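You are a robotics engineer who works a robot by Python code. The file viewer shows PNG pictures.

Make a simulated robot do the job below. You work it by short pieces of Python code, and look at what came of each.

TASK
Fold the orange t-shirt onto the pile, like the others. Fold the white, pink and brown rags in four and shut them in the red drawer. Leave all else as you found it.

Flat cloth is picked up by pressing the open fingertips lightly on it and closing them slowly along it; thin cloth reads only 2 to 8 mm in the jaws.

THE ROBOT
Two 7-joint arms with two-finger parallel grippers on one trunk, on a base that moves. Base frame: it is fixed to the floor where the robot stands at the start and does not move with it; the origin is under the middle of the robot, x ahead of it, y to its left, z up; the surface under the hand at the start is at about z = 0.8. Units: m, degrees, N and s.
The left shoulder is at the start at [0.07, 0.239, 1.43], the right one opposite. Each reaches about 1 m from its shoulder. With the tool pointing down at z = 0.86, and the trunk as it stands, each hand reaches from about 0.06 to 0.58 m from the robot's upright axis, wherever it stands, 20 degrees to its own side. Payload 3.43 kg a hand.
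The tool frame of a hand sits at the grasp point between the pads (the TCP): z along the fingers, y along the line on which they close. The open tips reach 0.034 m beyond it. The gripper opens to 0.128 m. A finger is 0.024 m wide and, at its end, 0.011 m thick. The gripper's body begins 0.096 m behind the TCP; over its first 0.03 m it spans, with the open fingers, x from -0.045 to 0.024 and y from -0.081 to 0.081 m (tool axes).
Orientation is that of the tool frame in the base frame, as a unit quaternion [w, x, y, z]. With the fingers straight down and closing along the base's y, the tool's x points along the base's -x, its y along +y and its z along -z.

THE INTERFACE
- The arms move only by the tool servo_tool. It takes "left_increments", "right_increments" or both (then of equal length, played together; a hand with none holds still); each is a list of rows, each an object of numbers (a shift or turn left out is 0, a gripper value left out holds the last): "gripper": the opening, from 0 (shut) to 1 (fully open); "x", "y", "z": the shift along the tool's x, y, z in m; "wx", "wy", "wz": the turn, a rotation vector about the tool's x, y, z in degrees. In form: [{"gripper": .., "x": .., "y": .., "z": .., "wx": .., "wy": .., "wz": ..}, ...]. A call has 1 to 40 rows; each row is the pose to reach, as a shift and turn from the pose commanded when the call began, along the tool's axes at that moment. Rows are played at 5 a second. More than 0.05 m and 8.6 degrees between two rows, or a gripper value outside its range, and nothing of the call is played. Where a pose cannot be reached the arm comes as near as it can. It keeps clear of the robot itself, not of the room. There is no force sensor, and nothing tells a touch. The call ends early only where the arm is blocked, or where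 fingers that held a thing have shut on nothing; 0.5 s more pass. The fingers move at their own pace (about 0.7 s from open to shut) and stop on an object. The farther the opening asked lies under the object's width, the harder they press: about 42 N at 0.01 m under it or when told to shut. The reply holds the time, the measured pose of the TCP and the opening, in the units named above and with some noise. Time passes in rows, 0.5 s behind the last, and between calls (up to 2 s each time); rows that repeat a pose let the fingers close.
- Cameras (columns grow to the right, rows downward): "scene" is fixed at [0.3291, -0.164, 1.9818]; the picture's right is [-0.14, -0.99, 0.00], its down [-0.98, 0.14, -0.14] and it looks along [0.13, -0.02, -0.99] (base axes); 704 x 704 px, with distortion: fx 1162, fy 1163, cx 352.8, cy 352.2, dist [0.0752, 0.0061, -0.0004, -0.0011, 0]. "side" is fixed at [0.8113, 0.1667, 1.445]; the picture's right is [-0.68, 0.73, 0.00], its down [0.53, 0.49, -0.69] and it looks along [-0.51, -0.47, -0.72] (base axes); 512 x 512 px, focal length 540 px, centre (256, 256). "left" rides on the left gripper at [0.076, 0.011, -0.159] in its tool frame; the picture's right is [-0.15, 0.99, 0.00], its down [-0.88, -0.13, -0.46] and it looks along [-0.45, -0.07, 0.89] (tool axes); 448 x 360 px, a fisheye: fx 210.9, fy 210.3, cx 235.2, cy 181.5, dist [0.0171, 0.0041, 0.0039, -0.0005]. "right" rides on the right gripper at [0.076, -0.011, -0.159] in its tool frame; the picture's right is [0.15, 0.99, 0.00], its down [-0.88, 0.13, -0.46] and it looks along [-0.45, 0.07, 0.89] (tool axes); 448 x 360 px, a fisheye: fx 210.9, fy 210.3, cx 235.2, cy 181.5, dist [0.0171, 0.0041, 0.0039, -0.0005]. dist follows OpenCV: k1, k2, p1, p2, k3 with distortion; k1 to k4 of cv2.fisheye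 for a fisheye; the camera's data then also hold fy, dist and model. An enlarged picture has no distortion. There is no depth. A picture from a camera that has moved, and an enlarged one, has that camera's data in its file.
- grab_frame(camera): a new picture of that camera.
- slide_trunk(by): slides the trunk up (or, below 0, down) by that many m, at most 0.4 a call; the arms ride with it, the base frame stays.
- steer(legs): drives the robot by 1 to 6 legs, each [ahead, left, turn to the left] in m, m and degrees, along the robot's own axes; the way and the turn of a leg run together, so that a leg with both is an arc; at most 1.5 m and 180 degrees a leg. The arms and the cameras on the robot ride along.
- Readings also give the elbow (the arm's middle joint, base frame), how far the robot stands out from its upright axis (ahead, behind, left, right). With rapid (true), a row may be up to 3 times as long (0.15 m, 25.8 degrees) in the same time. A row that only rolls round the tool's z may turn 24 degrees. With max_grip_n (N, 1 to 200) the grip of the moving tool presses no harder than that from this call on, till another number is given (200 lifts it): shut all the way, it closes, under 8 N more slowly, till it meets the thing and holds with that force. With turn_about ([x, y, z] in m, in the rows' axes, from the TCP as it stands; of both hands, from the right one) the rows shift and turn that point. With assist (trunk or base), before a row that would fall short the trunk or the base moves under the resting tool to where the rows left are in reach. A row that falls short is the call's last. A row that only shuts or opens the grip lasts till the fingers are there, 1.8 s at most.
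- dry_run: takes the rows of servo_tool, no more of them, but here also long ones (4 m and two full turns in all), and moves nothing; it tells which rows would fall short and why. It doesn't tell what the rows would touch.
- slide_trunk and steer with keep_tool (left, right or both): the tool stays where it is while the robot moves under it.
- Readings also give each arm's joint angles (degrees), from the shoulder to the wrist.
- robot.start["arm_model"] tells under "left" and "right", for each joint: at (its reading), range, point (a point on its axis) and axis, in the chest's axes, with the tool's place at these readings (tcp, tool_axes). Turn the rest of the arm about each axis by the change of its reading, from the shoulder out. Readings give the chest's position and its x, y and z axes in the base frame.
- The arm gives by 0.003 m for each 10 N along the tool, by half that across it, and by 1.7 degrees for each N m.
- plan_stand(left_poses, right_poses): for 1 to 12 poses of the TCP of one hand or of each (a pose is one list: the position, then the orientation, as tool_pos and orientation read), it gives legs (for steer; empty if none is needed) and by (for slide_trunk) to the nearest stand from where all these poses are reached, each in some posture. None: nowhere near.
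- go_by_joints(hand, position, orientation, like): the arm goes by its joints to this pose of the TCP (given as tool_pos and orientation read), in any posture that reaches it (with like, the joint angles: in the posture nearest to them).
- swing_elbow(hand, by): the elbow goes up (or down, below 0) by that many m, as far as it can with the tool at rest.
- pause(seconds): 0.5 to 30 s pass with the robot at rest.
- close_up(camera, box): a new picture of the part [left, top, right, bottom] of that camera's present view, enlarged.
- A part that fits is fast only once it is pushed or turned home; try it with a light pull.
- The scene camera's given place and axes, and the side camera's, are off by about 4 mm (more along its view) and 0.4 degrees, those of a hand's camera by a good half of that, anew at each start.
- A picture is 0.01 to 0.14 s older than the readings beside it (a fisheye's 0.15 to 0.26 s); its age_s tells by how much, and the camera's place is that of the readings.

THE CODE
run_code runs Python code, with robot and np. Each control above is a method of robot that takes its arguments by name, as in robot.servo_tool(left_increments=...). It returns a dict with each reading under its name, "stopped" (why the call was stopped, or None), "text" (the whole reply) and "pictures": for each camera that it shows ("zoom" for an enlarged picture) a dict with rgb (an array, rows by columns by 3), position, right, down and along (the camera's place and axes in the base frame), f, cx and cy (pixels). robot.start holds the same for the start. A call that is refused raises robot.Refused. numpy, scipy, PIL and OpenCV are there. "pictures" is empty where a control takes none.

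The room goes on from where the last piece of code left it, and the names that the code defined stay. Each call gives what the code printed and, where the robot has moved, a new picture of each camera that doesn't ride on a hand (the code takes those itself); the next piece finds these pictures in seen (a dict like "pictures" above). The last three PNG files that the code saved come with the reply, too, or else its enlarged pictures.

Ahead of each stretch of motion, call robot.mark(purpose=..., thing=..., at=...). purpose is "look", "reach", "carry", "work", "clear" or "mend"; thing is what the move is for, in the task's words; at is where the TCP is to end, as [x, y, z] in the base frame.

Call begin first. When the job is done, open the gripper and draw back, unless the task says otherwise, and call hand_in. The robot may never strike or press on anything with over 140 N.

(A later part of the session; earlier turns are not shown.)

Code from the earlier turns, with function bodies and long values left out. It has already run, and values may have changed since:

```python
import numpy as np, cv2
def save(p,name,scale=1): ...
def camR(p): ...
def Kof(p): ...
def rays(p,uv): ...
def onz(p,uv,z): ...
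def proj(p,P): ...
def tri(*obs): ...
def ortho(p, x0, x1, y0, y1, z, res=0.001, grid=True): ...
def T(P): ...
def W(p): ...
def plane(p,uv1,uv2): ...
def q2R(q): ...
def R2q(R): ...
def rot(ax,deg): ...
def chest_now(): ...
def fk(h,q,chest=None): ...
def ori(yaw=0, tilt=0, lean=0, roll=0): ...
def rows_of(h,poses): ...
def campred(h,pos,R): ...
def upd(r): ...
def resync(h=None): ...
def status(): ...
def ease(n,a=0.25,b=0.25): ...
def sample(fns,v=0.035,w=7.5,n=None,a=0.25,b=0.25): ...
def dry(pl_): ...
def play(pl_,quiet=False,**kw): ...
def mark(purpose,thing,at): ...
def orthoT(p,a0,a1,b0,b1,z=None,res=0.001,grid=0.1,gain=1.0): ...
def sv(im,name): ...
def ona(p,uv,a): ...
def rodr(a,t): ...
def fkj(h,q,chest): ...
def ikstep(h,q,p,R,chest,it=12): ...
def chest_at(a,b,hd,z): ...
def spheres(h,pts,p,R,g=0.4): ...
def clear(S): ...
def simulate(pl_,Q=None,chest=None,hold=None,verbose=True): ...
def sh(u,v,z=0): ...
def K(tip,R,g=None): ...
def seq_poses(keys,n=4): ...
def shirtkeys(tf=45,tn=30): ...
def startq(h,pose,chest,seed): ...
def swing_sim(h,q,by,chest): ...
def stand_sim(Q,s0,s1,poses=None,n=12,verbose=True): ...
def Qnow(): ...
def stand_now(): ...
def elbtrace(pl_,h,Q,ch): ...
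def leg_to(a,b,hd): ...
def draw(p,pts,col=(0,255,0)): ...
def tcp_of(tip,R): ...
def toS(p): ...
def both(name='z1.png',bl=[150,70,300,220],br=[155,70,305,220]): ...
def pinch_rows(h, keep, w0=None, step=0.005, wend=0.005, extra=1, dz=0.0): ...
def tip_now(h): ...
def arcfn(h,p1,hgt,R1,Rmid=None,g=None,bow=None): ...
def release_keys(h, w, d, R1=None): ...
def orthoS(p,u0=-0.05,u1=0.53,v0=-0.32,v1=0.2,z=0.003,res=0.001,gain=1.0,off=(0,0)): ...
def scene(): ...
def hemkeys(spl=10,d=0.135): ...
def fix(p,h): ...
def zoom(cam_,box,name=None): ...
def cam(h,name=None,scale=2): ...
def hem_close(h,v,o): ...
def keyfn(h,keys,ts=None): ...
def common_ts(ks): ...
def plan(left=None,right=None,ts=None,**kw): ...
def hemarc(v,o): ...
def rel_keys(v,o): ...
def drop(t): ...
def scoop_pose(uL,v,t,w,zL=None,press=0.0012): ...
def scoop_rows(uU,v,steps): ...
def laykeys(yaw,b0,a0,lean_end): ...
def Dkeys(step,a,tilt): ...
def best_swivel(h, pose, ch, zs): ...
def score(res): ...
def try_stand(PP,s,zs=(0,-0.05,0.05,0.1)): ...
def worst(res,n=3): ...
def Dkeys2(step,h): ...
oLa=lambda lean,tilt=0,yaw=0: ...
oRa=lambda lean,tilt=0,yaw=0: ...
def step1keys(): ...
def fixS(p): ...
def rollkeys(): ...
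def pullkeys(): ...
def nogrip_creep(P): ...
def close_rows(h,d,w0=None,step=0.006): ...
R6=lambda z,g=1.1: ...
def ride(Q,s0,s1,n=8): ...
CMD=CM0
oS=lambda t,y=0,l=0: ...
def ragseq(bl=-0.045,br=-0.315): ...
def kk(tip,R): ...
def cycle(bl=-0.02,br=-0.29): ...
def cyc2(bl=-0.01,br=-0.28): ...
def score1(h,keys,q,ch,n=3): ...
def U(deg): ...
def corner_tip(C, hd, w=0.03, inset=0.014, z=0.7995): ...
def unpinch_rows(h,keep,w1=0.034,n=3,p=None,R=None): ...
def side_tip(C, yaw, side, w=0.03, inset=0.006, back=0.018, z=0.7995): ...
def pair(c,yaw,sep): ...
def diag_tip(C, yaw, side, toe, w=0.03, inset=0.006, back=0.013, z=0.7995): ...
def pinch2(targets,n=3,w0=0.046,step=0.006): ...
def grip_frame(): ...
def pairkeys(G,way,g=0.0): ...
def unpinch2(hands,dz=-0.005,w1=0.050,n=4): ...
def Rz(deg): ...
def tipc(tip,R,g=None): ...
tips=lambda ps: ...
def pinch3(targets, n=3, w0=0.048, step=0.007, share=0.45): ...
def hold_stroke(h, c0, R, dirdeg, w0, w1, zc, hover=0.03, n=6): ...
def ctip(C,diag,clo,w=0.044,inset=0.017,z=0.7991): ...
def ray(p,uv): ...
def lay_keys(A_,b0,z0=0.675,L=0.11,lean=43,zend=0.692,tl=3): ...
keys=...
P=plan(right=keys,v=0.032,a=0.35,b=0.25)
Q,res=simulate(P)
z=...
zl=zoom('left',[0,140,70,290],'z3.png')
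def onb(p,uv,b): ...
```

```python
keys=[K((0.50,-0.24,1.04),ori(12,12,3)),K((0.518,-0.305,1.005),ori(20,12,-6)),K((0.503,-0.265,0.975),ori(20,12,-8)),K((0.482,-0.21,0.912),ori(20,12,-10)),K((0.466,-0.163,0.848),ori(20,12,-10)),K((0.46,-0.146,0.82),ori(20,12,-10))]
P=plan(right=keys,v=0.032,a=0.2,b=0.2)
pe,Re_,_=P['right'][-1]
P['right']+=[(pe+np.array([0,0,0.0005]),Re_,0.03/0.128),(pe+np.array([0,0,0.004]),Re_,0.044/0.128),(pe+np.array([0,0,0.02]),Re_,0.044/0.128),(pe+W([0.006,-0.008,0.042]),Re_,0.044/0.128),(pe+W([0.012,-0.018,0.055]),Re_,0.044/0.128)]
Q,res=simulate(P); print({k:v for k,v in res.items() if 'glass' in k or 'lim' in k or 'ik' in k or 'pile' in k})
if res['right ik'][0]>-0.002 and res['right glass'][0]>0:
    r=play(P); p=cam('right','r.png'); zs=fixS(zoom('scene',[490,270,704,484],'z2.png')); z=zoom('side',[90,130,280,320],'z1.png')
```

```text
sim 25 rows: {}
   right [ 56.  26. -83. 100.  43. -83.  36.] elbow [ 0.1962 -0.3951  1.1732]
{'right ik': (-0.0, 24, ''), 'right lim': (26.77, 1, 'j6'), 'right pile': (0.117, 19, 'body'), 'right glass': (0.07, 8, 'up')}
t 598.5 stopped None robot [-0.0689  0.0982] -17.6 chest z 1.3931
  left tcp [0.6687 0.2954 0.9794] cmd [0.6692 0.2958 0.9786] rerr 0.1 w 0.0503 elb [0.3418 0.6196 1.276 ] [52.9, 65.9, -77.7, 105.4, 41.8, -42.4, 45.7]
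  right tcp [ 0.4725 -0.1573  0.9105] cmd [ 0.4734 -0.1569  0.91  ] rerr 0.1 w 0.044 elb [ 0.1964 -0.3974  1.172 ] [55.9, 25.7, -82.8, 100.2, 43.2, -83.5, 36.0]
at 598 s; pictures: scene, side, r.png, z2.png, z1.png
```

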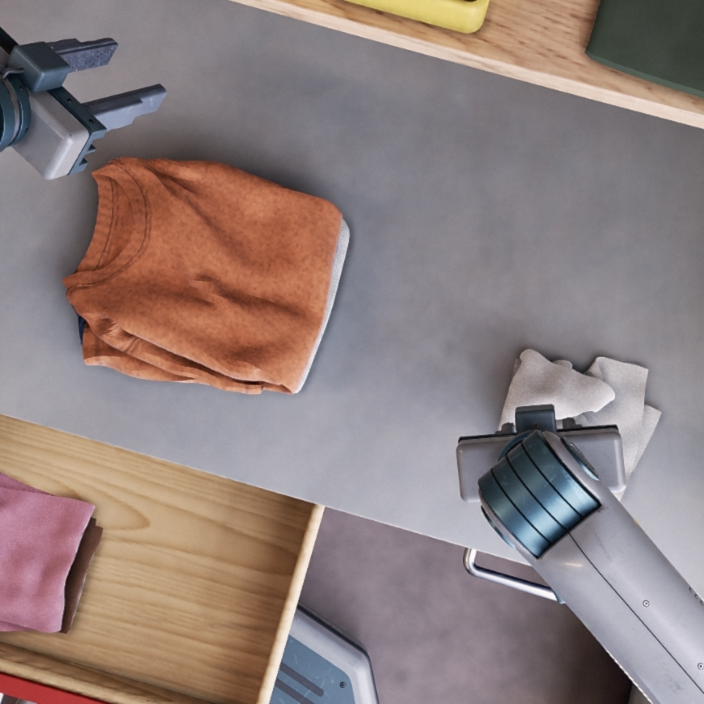

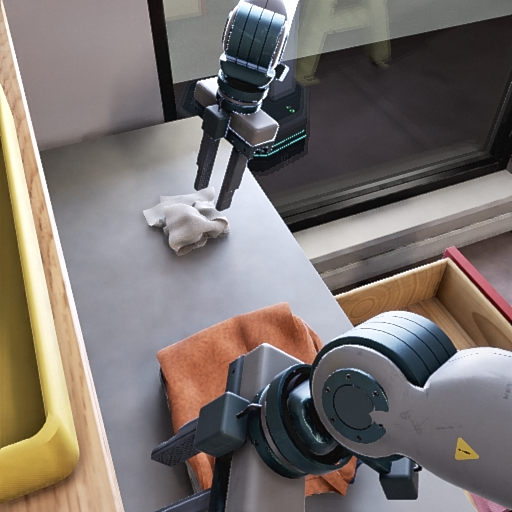

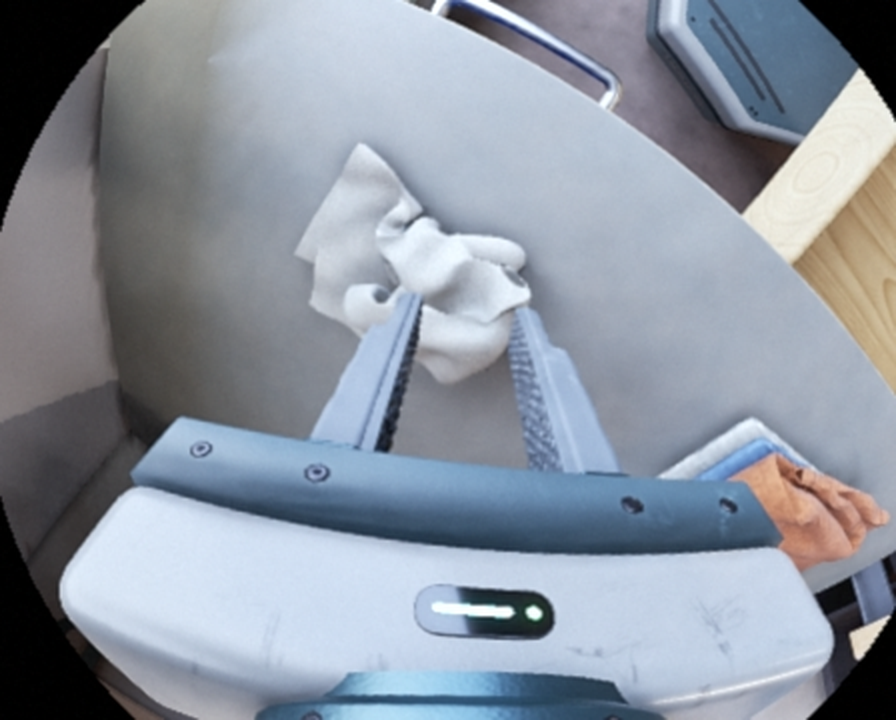

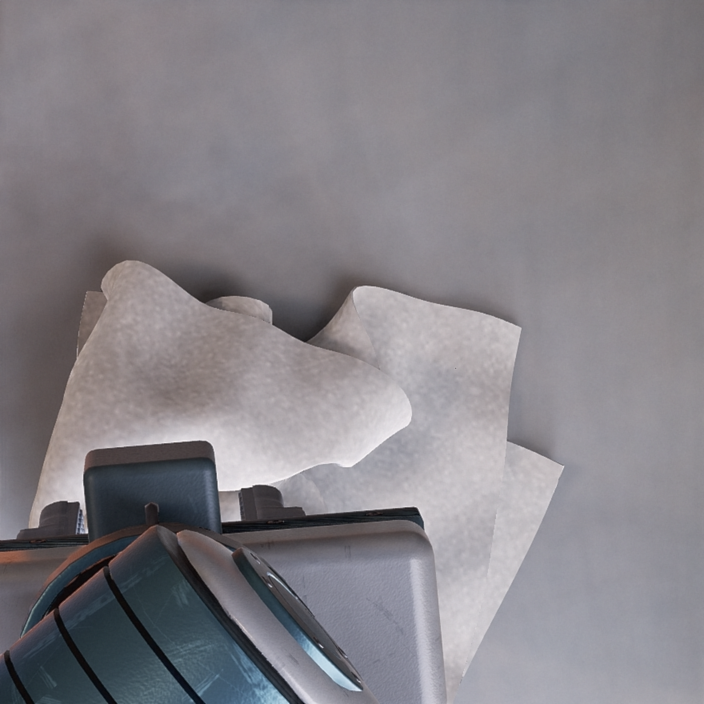

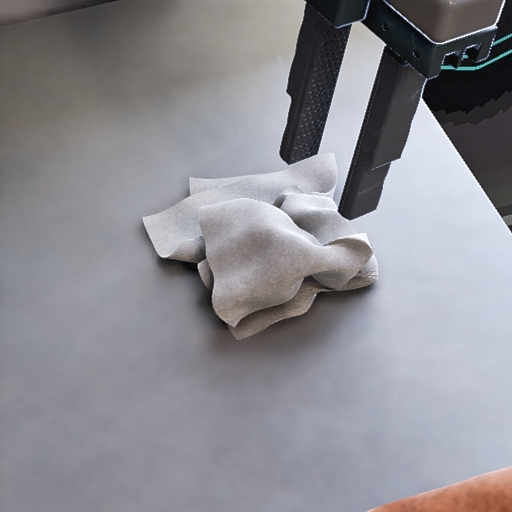

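```python
print(T(onz(zs,[(521,327),(564,465),(355,287),(507,442)],0.804)))
X,e=tri((zs,(521,327)),(z,(143,218)),(p,(154.5,151))); print('L1c',T(X),e)
X,e=tri((zs,(410,405)),(z,(200,207))); print('bulge',T(X),e)
zr=zoom('right',[135,60,275,200],'z1.png')
sv(np.hstack([orthoT(zs,0.42,0.62,-0.32,-0.12,z=0.805,res=0.0004,grid=0.02),orthoT(zr,0.42,0.62,-0.32,-0.12,z=0.805,res=0.0004,grid=0.02)]),'o.png')
```

```text
[[ 0.58   -0.2631  0.804 ]
 [ 0.542  -0.2861  0.804 ]
 [ 0.5781 -0.2106  0.804 ]
 [ 0.5441 -0.2675  0.804 ]]
L1c [ 0.579  -0.262   0.8098] [0.00016834701643880028, 0.0026981905241152335, 0.002851944218530086]
bulge [ 0.5438 -0.2315  0.8292] [0.0007683460745546679, 0.0007683460745546533]
at 598 s; pictures: z1.png, o.png
```

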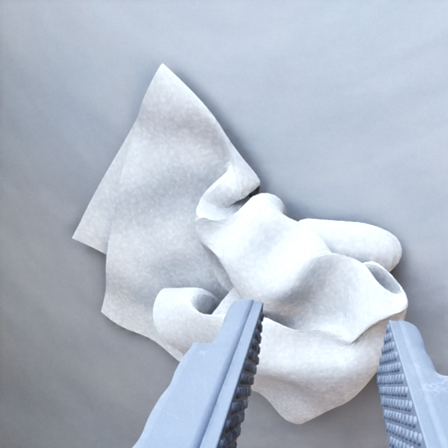

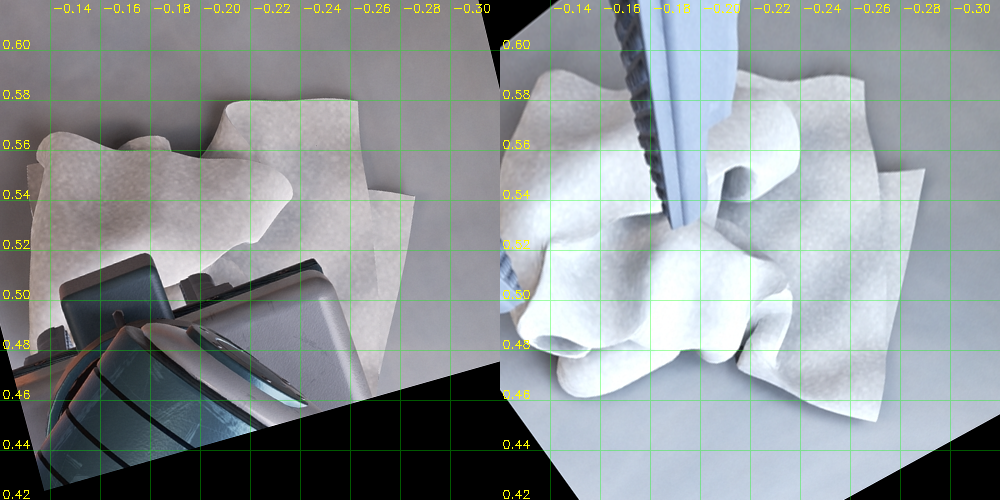

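```python
RR=ori(42,25); wv=0.038
tr_=ctip((0.581,-0.262),135,132,w=wv,inset=0.016); print(tr_)
off=-U(135)*0.024
keys=[K((0.545,-0.225,0.872),ori(33,20,-4),wv/0.128),K(tr_+off+[0,0,0.04],RR,wv/0.128),K(tr_+off*0.85+[0,0,0.017],RR,wv/0.128),K(tr_+[0,0,0.014],RR,wv/0.128)]
P=plan(right=keys,v=0.024,a=0.25,b=0.3); Q,res=simulate(P)
mark('reach','white rag',tcp_of(tr_,RR))
r=play(P); p=cam('right'); zr=zoom('right',[170,80,320,230],'z1.png')
```

```text
[ 0.557  -0.2366  0.7991]
sim 12 rows: {}
   right [ 54.  30. -78.  72.  72. -50. -21.] elbow [ 0.1743 -0.4163  1.172 ]
t 601.2 stopped None robot [-0.069   0.0982] -17.6 chest z 1.3943
  left tcp [0.6685 0.2955 0.9795] cmd [0.6692 0.2958 0.9786] rerr 0.1 w 0.0503 elb [0.3418 0.6196 1.277 ] [52.8, 65.9, -77.7, 105.3, 41.7, -42.3, 45.7]
  right tcp [ 0.5527 -0.2409  0.8484] cmd [ 0.5537 -0.2395  0.8486] rerr 0.2 w 0.0377 elb [ 0.1718 -0.4183  1.169 ] [53.4, 29.5, -77.3, 72.0, 70.5, -50.6, -21.1]
at 601 s; pictures: scene, side, z1.png
```

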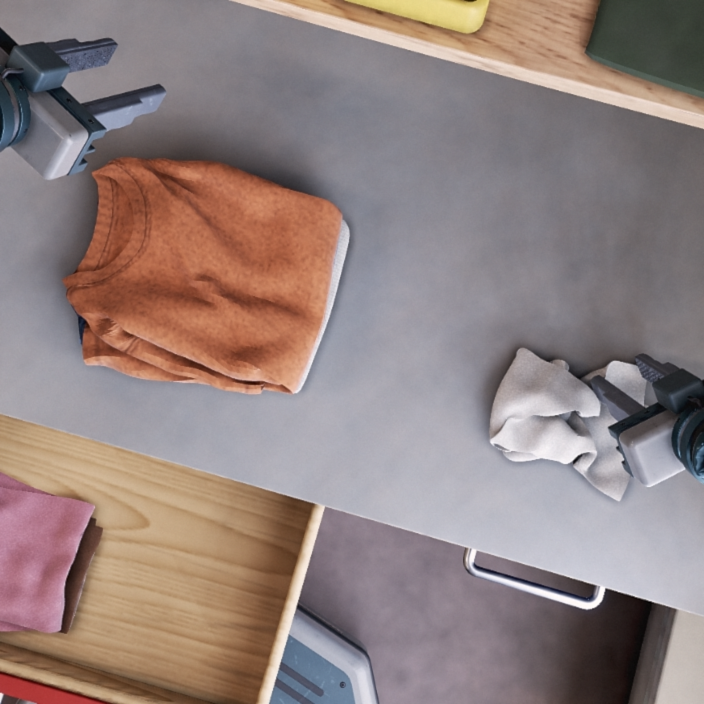

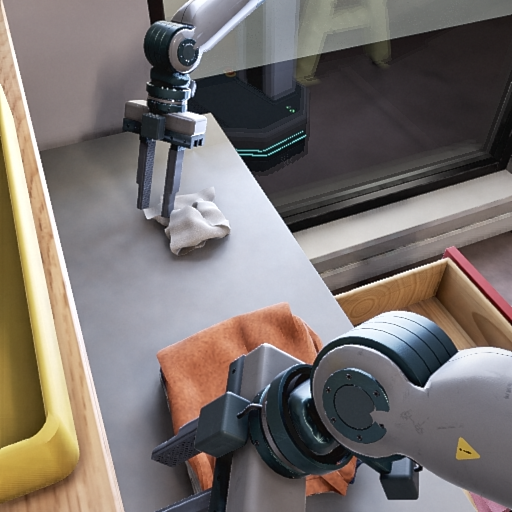

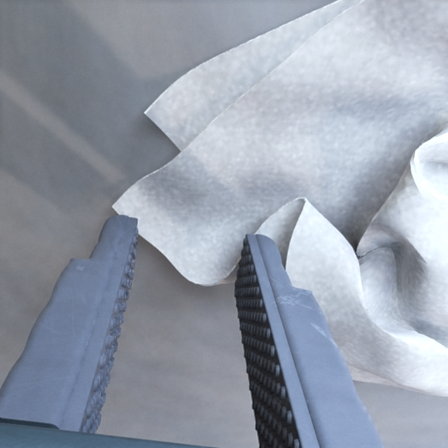

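```python
P=pinch3({'right':(tr_,RR,U(132))},n=2,w0=wv,step=0.006,share=0.75)
r=play(P); p=cam('right'); zr=zoom('right',[170,80,320,230],'z1.png')
```

```text
t 603.3 stopped None robot [-0.0689  0.0982] -17.6 chest z 1.3937
  left tcp [0.6686 0.2956 0.9794] cmd [0.6692 0.2958 0.9786] rerr 0.1 w 0.0503 elb [0.3422 0.6187 1.277 ] [52.9, 65.9, -77.7, 105.3, 41.8, -42.3, 45.7]
  right tcp [ 0.5453 -0.2313  0.8381] cmd [ 0.5449 -0.2298  0.8358] rerr 0.2 w 0.0 elb [ 0.1701 -0.4169  1.165 ] [53.0, 29.4, -78.8, 72.7, 69.9, -49.2, -19.4]
at 603 s; pictures: scene, side, z1.png
```

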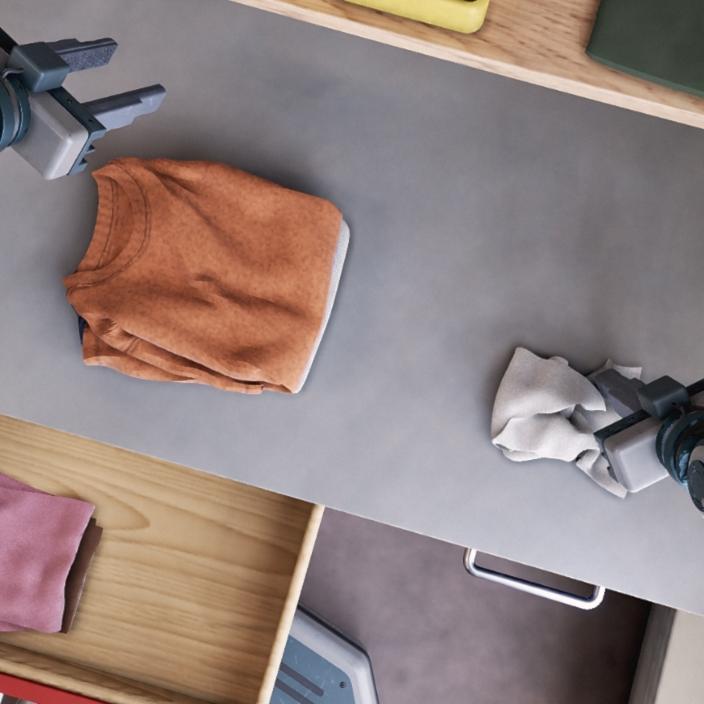

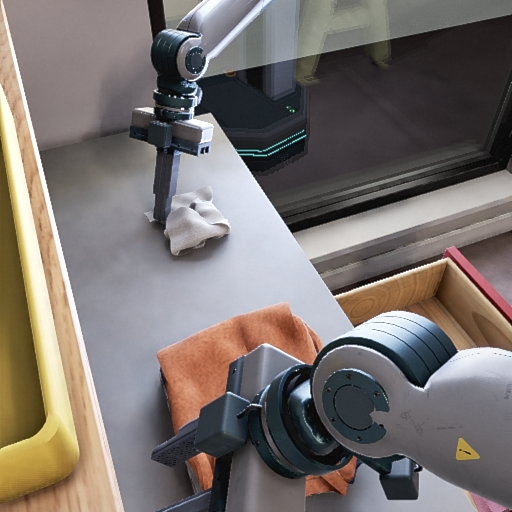

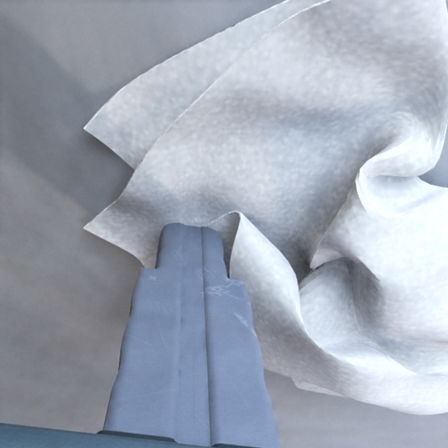

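```python
Cn=T(onz(zr,[(84,228)],0.805))[0]; print(Cn, T(onz(zs,[(521,327)],0.805))); zs=fixS(zoom('scene',[560,310,680,430],'z2.png'))
print(tip_now('right'))
```

```text
[ 0.5799 -0.2531  0.805 ] [[ 0.5798 -0.2629  0.805 ]]
[ 0.5482 -0.2268  0.8003]
at 603 s; pictures: z2.png
```

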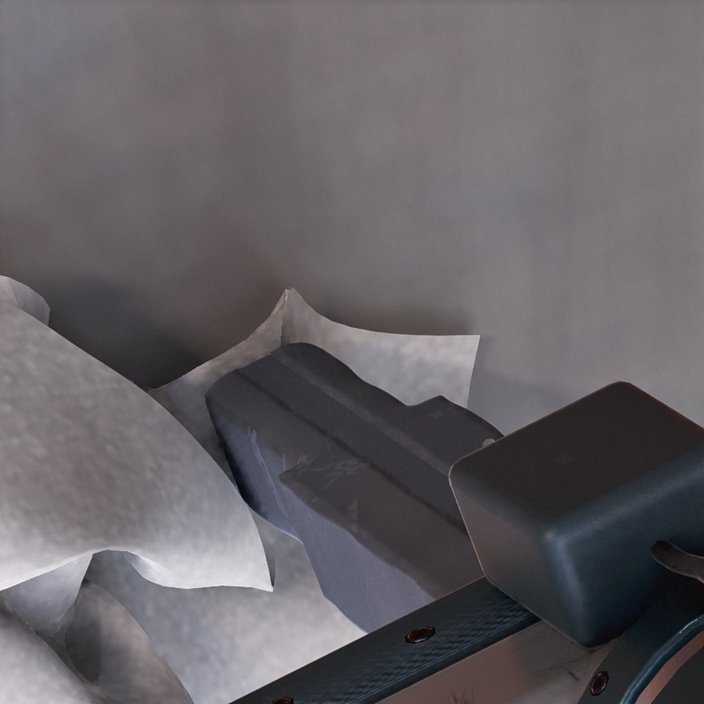

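```python
def leanpinch(C,diag,clo,R,ln,w0,inset,zc=0.7985,step=0.005,share=0.75):
    outer=np.array([C[0],C[1],0])+inset*U(diag)
    m=int(round((w0-0.008)/step)); ws=[w0]+list(np.linspace(w0,0.008,m+1)[1:])+[0.0]; ps=[]
    for w in ws:
        we=max(w,0.003); c=outer+U(clo)*(w0/2+share*(w0-we)/2); c[2]=zc+(we/2+0.005)*np.sin(np.radians(abs(ln)))
        ps.append(W(tcp_of(c,R)))
    return ps,ws
RR=ori(42,25,5); wv=0.035
ps,ws=leanpinch((0.580,-0.2555),135,132,RR,5,wv,0.016)
p0,R0_=CMD['right']; up=np.array([0,0,1.0])
rows=[(p0+up*0.005,ori(42,25,2),0.012/0.128),((p0+ps[0])/2+up*0.009,ori(42,25,4),0.028/0.128),(ps[0]+up*0.008,RR,wv/0.128),(ps[0]+up*0.002,RR,wv/0.128),(ps[0],RR,wv/0.128)]
rows+=[(q,RR,w/0.128) for q,w in zip(ps[1:]+[ps[-1]+up*0.0012],ws)]
mark('mend','white rag',T(ps[-1]))
r=play({'right':rows}); p=cam('right'); zr=zoom('right',[170,80,320,230],'z1.png')
```

```text
t 605.9 stopped None robot [-0.0689  0.0982] -17.6 chest z 1.3937
  left tcp [0.6686 0.2956 0.9795] cmd [0.6692 0.2958 0.9786] rerr 0.1 w 0.0503 elb [0.3422 0.6187 1.277 ] [52.9, 65.9, -77.7, 105.3, 41.8, -42.3, 45.7]
  right tcp [ 0.5483 -0.2285  0.8377] cmd [ 0.5477 -0.2275  0.8356] rerr 0.4 w 0.0 elb [ 0.1781 -0.4078  1.164 ] [53.1, 27.9, -77.1, 68.4, 76.4, -51.5, -24.5]
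at 606 s; pictures: scene, side, z1.png
```

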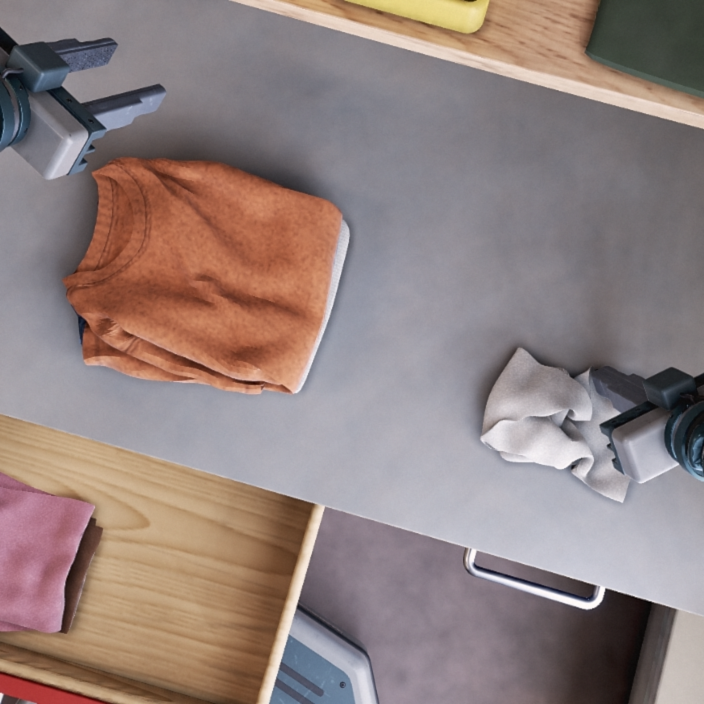

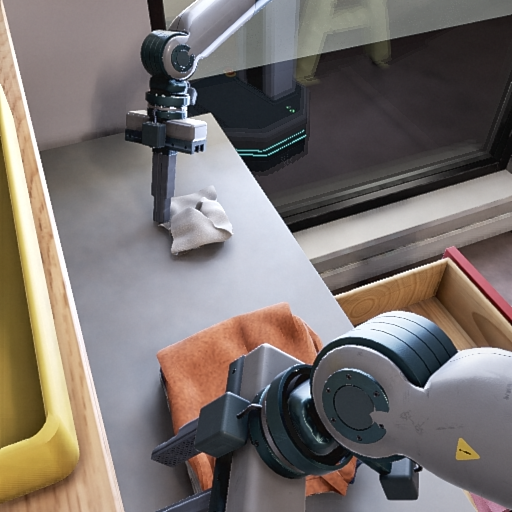

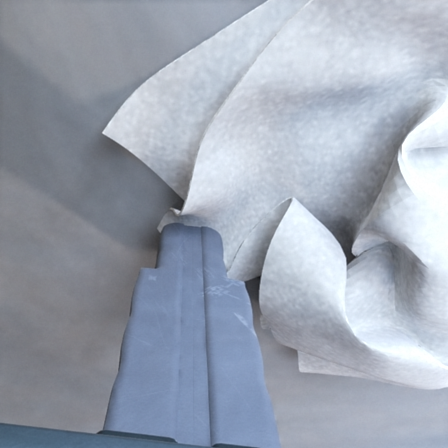

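```python
t0=tip_now('right')
P=plan(right=[K(t0+[0,0,0.012],RR,0),K(t0+[-0.004,-0.012,0.04],ori(42,25,0),0.04/0.128)],n=4,a=0.3,b=0.4); P=nogrip_creep(P)
r=play(P); p=cam('right'); zr=zoom('right',[170,80,320,230],'z1.png'); z=zoom('side',[130,165,240,275],'z2.png')
sv(orthoT(zr,0.46,0.62,-0.32,-0.16,z=0.804,res=0.0003,grid=0.02),'o.png')
```

```text
t 608.0 stopped None robot [-0.0689  0.0982] -17.6 chest z 1.3946
  left tcp [0.6686 0.2955 0.9798] cmd [0.6692 0.2958 0.9786] rerr 0.2 w 0.0503 elb [0.3422 0.6187 1.277 ] [52.8, 65.9, -77.7, 105.3, 41.6, -42.3, 45.8]
  right tcp [ 0.5399 -0.2373  0.8758] cmd [ 0.5417 -0.2372  0.8757] rerr 0.3 w 0.0403 elb [ 0.1647 -0.4368  1.184 ] [55.2, 32.5, -78.8, 78.7, 69.8, -52.1, -15.9]
at 608 s; pictures: scene, side, z1.png, z2.png, o.png
```

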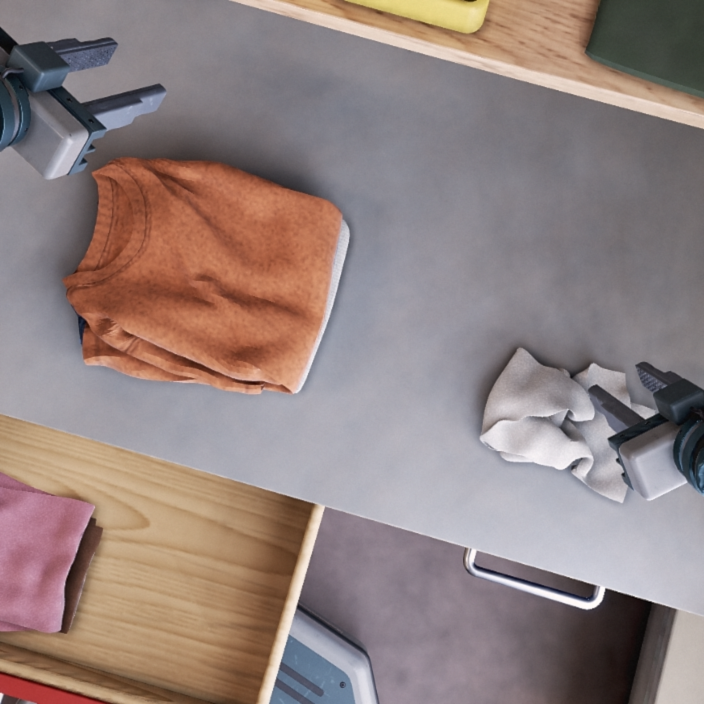

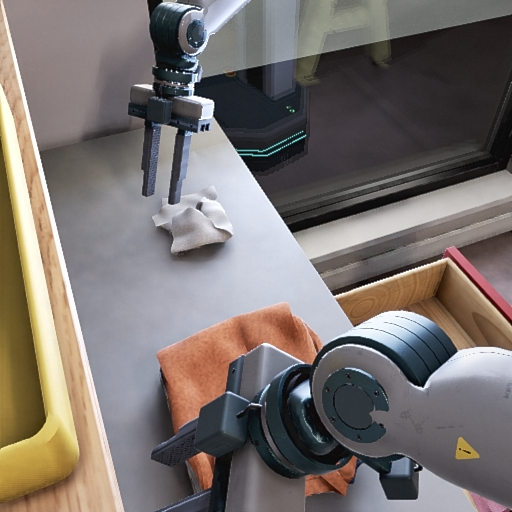

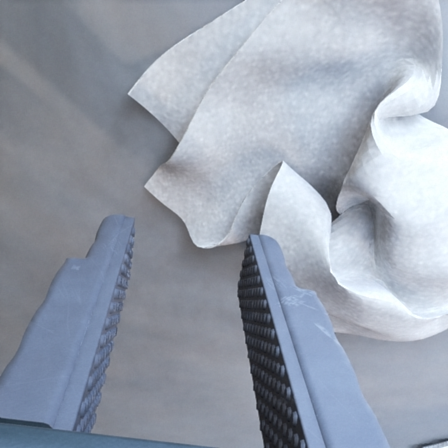

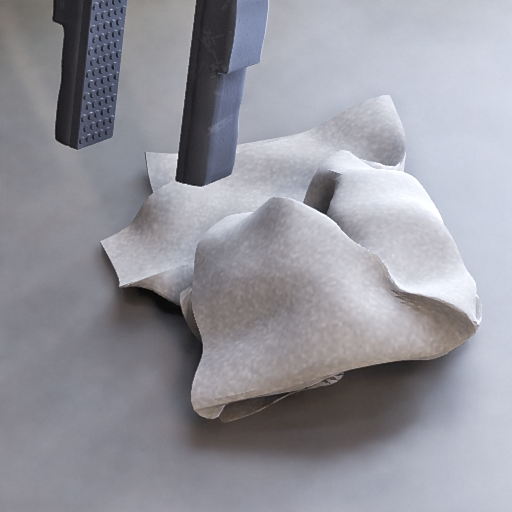

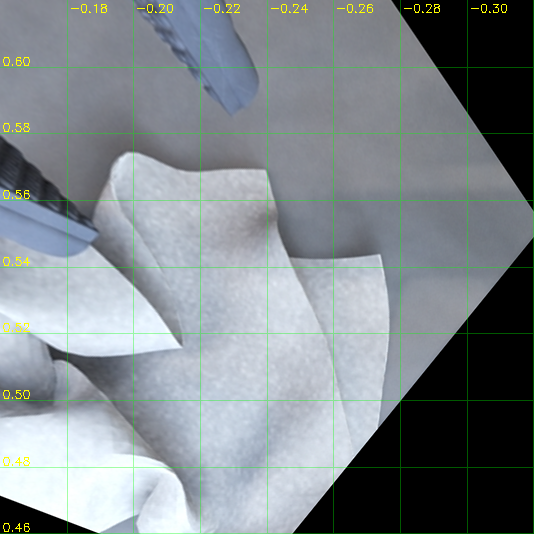

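```python
X,e=tri((zr,(144,187)),(z,(100,243))); print(T(X),e)
Cc=T(X)
RR=ori(45,22,0); wv=0.046
inner=np.array([Cc[0],Cc[1],0])+U(135)*0.031+U(225)*0.003
ws=[wv,0.038,0.03,0.022,0.015,0.008,0.0]
ps=[]
for w in ws:
    c=inner-U(135)*max(w,0.002)/2; c[2]=0.7992; ps.append(W(tcp_of(c,RR)))
print(T(ps[0]),T(ps[-1]))
```

```text
[ 0.568  -0.2403  0.8063] [0.00013429091389776434, 0.00013429091389766294]
[ 0.5585 -0.2385  0.8348] [ 0.5429 -0.223   0.8348]
at 608 s; pictures: none, as the robot has not moved
```

```python
P=plan(right=[(T(ps[0])+[0,0,0.012],RR,wv/0.128),(T(ps[0]),RR,wv/0.128)],n=4,a=0.25,b=0.6)
P['right']+=[(q,RR,w/0.128) for q,w in zip(ps[1:]+[ps[-1]+up*0.0008],ws)]
r=play(P); p=cam('right'); zr=zoom('right',[170,80,320,230],'z1.png'); z=zoom('side',[130,165,240,275],'z2.png')
```

```text
t 615.4 stopped None robot [-0.0689  0.0982] -17.6 chest z 1.3946
  left tcp [0.6685 0.2956 0.9795] cmd [0.6692 0.2958 0.9786] rerr 0.1 w 0.0503 elb [0.3422 0.6187 1.277 ] [52.8, 65.9, -77.7, 105.2, 41.6, -42.3, 45.8]
  right tcp [ 0.5425 -0.223   0.8381] cmd [ 0.5429 -0.223   0.8356] rerr 0.3 w 0.0 elb [ 0.1811 -0.4098  1.169 ] [54.2, 28.0, -80.1, 72.2, 69.4, -52.4, -20.6]
at 615 s; pictures: scene, side, z1.png, z2.png
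```

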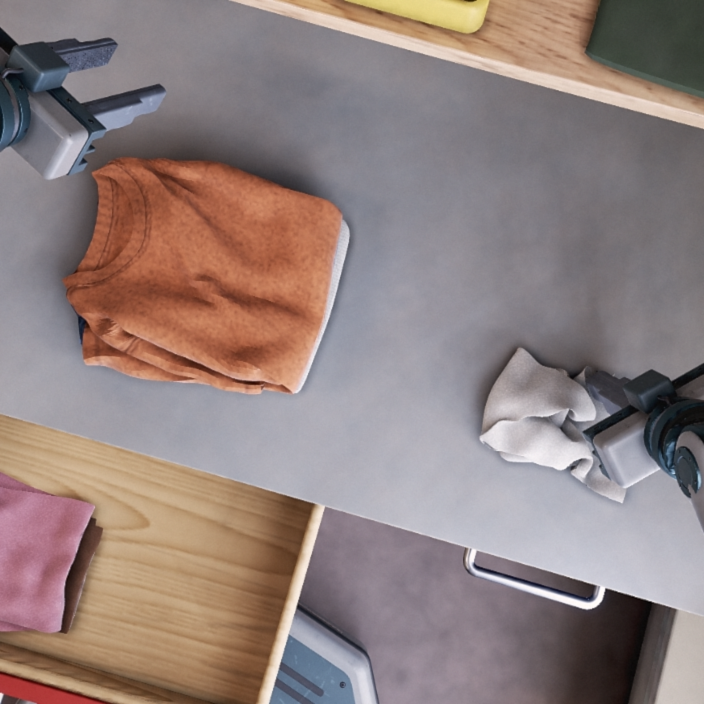

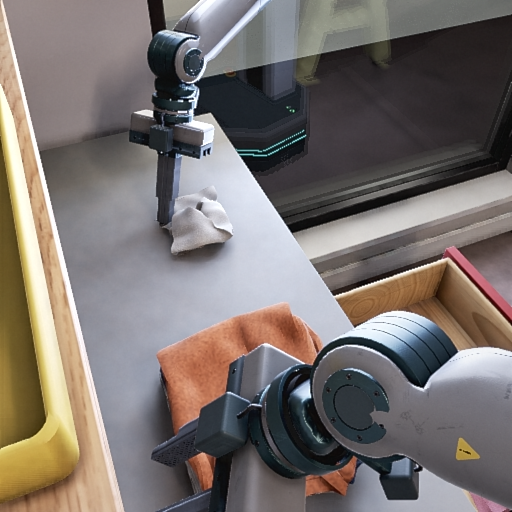

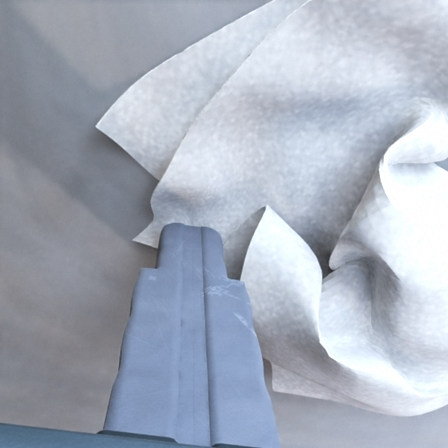

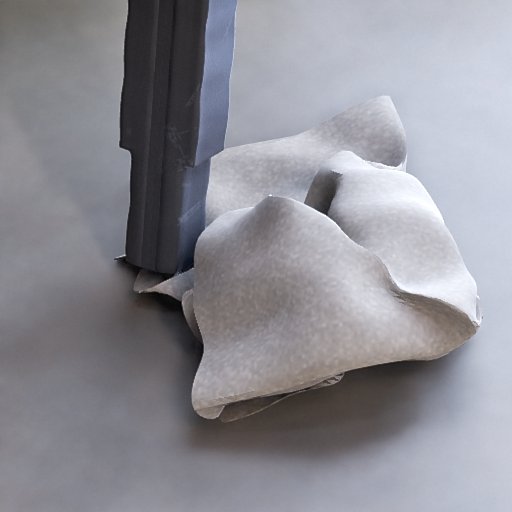

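```python
Cc=T(onz(zr,[(133,240)],0.804))[0]; print(Cc,tip_now('right'))
c=np.array([Cc[0],Cc[1],0])+U(140)*0.016; c[2]=0.7998; print(c)
d=U(-22)
t0=tip_now('right')
rows=[(W(tcp_of(t0+[0,0,0.006],RR)),RR,0),(W(tcp_of(c+[0,0,0.007],RR)),RR,0),(W(tcp_of(c+[0,0,0.001],RR)),RR,0),(W(tcp_of(c,RR)),RR,0)]
for s_ in (0.004,0.013,0.024,0.035,0.043,0.046): rows.append((W(tcp_of(c+d*s_,RR)),RR,0))
r=play({'right':rows}); p=cam('right'); zr=zoom('right',[170,70,330,230],'z1.png'); z=zoom('side',[110,165,240,295],'z2.png')
sv(orthoT(zr,0.48,0.64,-0.32,-0.16,z=0.804,res=0.0003,grid=0.02),'o.png')
```

```text
[ 0.5664 -0.2295  0.804 ] [ 0.5447 -0.2212  0.8   ]
[ 0.5541 -0.2192  0.7998]
t 617.9 stopped None robot [-0.0689  0.0982] -17.6 chest z 1.3946
  left tcp [0.6683 0.2955 0.9798] cmd [0.6692 0.2958 0.9786] rerr 0.1 w 0.0503 elb [0.3422 0.6187 1.277 ] [52.8, 65.9, -77.7, 105.3, 41.6, -42.3, 45.8]
  right tcp [ 0.5941 -0.2381  0.8379] cmd [ 0.595  -0.2382  0.8354] rerr 0.2 w 0.0 elb [ 0.2177 -0.3715  1.173 ] [56.3, 21.2, -77.3, 56.4, 75.7, -53.4, -32.5]
at 618 s; pictures: scene, side, z1.png, z2.png, o.png
```

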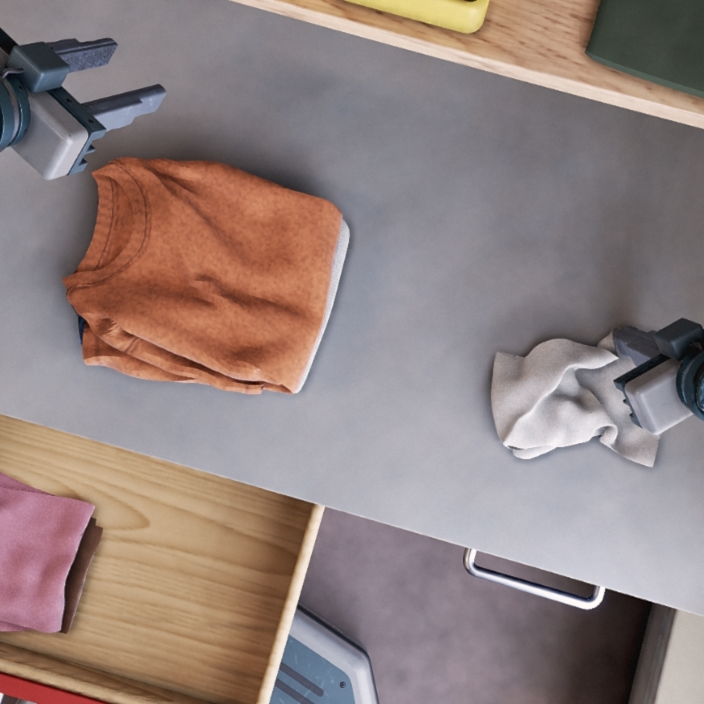

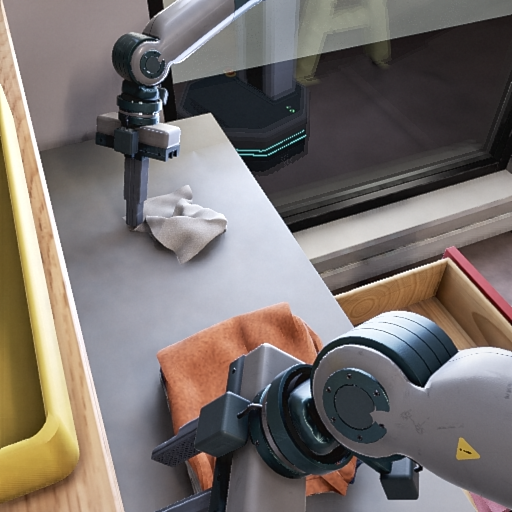

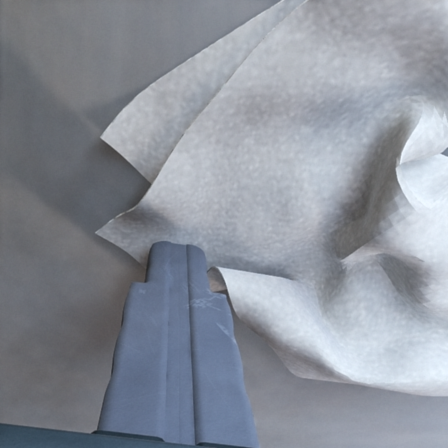

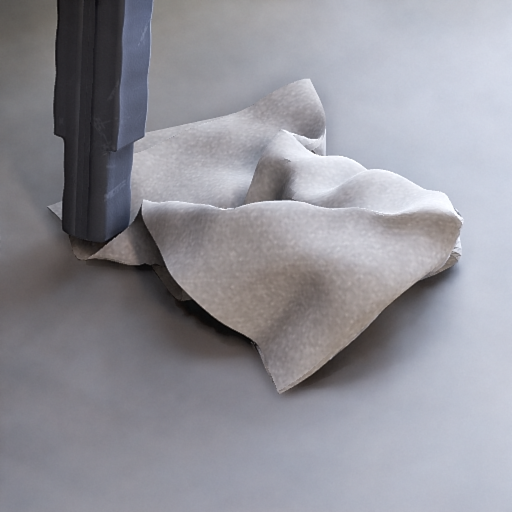

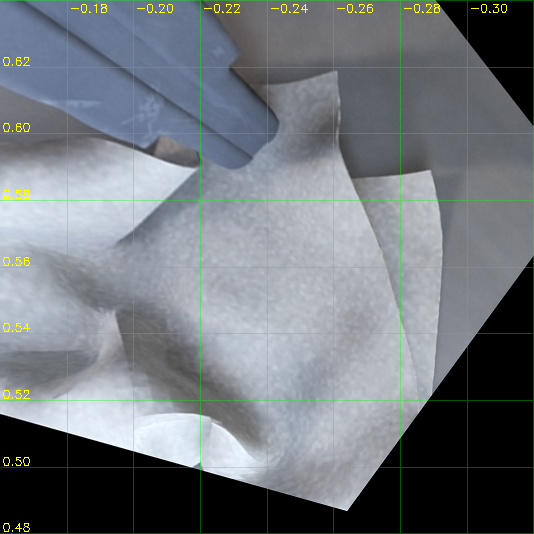

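```python
zs=fixS(zoom('scene',[480,310,670,480],'z2.png'))
X,e=tri((zr,(214,268)),(z,(143,203))); print('tip',T(X),e)
X,e=tri((zr,(305,283)),(z,(232,208))); print('ridge',T(X),e)
X,e=tri((zs,(58,178)),(z,(280,392))); print('left corner',T(X),e)
```

```text
tip [ 0.5801 -0.231   0.8202] [0.0021771640787777596, 0.002177164078777727]
ridge [ 0.5503 -0.2089  0.8246] [0.0065866814513171204, 0.0065866814513170484]
left corner [ 0.5562 -0.1074  0.811 ] [0.0014216256332340122, 0.0014216256332339056]
at 618 s; pictures: z2.png
```

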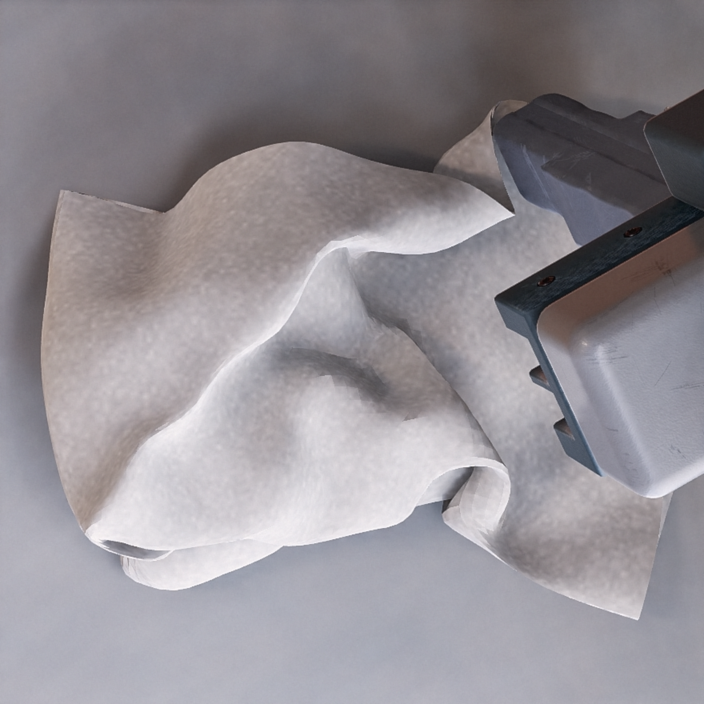

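```python
pts=T(onz(zs,[(440,172),(440,252),(512,214),(400,165),(390,253)],0.822)); print(pts)
c=(pts[0]+pts[1])/2; c[2]=0.8095; c[1]+=0.002; print(c)
Rg=ori(0,4,4,-82); wv=0.05
t0=tip_now('right')
keys=[K(t0+[0.003,-0.003,0.022],RR,0),K((0.592,-0.222,0.846),ori(62,12,0),0.035/0.128),K(c+[0,0,0.03],Rg,wv/0.128),K(c,Rg,wv/0.128)]
P=plan(right=keys,v=0.02,w=8,a=0.2,b=0.3); P=nogrip_creep(P)
p_=P['right'][-1][0]
P['right']+=[(p_+up*0.0003*i,Rg,g) for i,g in enumerate([0.03/0.128,0.012/0.128,0.0,0.0])]
Q,res=simulate(P); print(len(P['right']))
r=play(P); p=cam('right'); zr=zoom('right',[170,70,330,230],'z1.png'); z=zoom('side',[110,165,240,295],'z2.png')
```

```text
[[ 0.5854 -0.2059  0.822 ]
 [ 0.5643 -0.2112  0.822 ]
 [ 0.5796 -0.2274  0.822 ]
 [ 0.5843 -0.195   0.822 ]
 [ 0.5604 -0.1983  0.822 ]]
[ 0.5749 -0.2065  0.8095]
sim 13 rows: {}
   right [ 62.  15. -88.  57.  72. -66. -56.] elbow [ 0.2582 -0.3352  1.2005]
13
t 621.7 stopped None robot [-0.0689  0.0982] -17.6 chest z 1.3945
  left tcp [0.6688 0.2957 0.9794] cmd [0.6692 0.2958 0.9786] rerr 0.1 w 0.0503 elb [0.3418 0.6196 1.277 ] [52.8, 65.9, -77.7, 105.3, 41.6, -42.3, 45.8]
  right tcp [ 0.5723 -0.2038  0.8447] cmd [ 0.5732 -0.2038  0.8446] rerr 0.2 w 0.0026 elb [ 0.258  -0.3392  1.202 ] [62.7, 15.4, -88.8, 57.5, 72.2, -65.6, -55.1]
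at 622 s; pictures: scene, side, z1.png, z2.png
```

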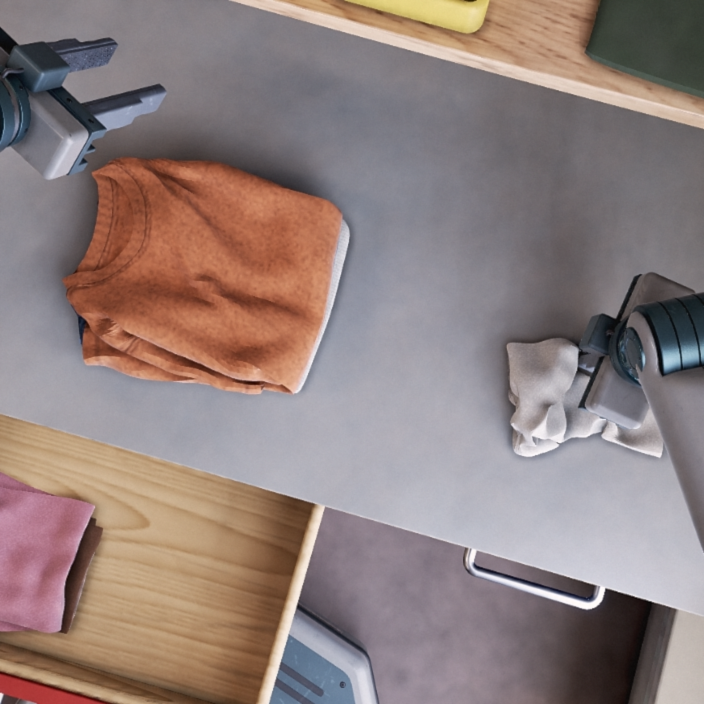

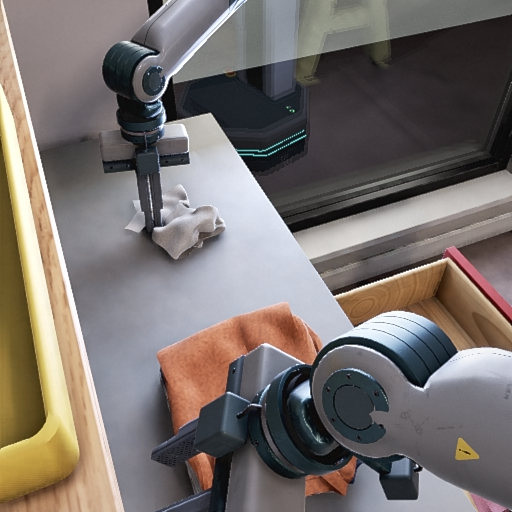

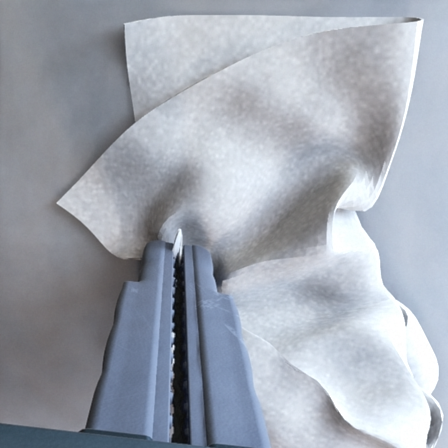

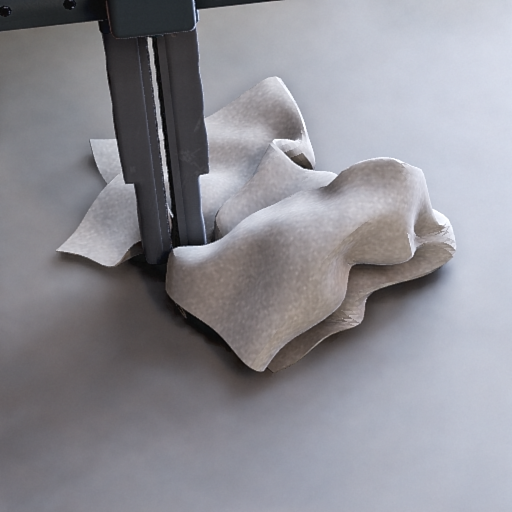

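```python
keys=[K((0.572,-0.205,0.87),Rg),K((0.59,-0.205,0.99),ori(0,16,4,-84)),K((0.625,-0.205,1.11),ori(0,32,4,-86))]
P=plan(right=keys,v=0.04,a=0.25,b=0.3); Q,res=simulate(P); print({k:v for k,v in res.items() if 'glass' in k or 'lim' in k or 'ik' in k or 'shelf' in k})
if res['right ik'][0]>-0.002 and res['right shelf'][0]>0.03:
    mark('work','white rag',T(P['right'][-1][0]))
    r=play(P); p=cam('right','r.png'); z=zoom('side',[30,30,290,290],'z1.png'); zl=zoom('left',[0,130,150,280],'z2.png')
```

```text
sim 10 rows: {}
   right [ 79.  31. -82.  97.  59. -69. -34.] elbow [ 0.2282 -0.4433  1.3285]
{'right ik': (-0.0, 9, ''), 'right lim': (39.431, 0, 'j2'), 'right shelf': (0.057, 5, 'body'), 'right glass': (0.097, 9, 'up')}
t 624.2 stopped None robot [-0.069   0.0982] -17.6 chest z 1.3934
  left tcp [0.6687 0.2956 0.9794] cmd [0.6692 0.2958 0.9786] rerr 0.1 w 0.0503 elb [0.3418 0.6196 1.277 ] [52.9, 66.0, -77.7, 105.4, 41.7, -42.4, 45.7]
  right tcp [ 0.6053 -0.2003  1.1402] cmd [ 0.6074 -0.2     1.1395] rerr 0.1 w 0.0022 elb [ 0.2288 -0.4454  1.328 ] [79.4, 30.9, -82.3, 98.0, 58.7, -69.8, -32.7]
at 625 s; pictures: scene, side, r.png, z1.png, z2.png
```

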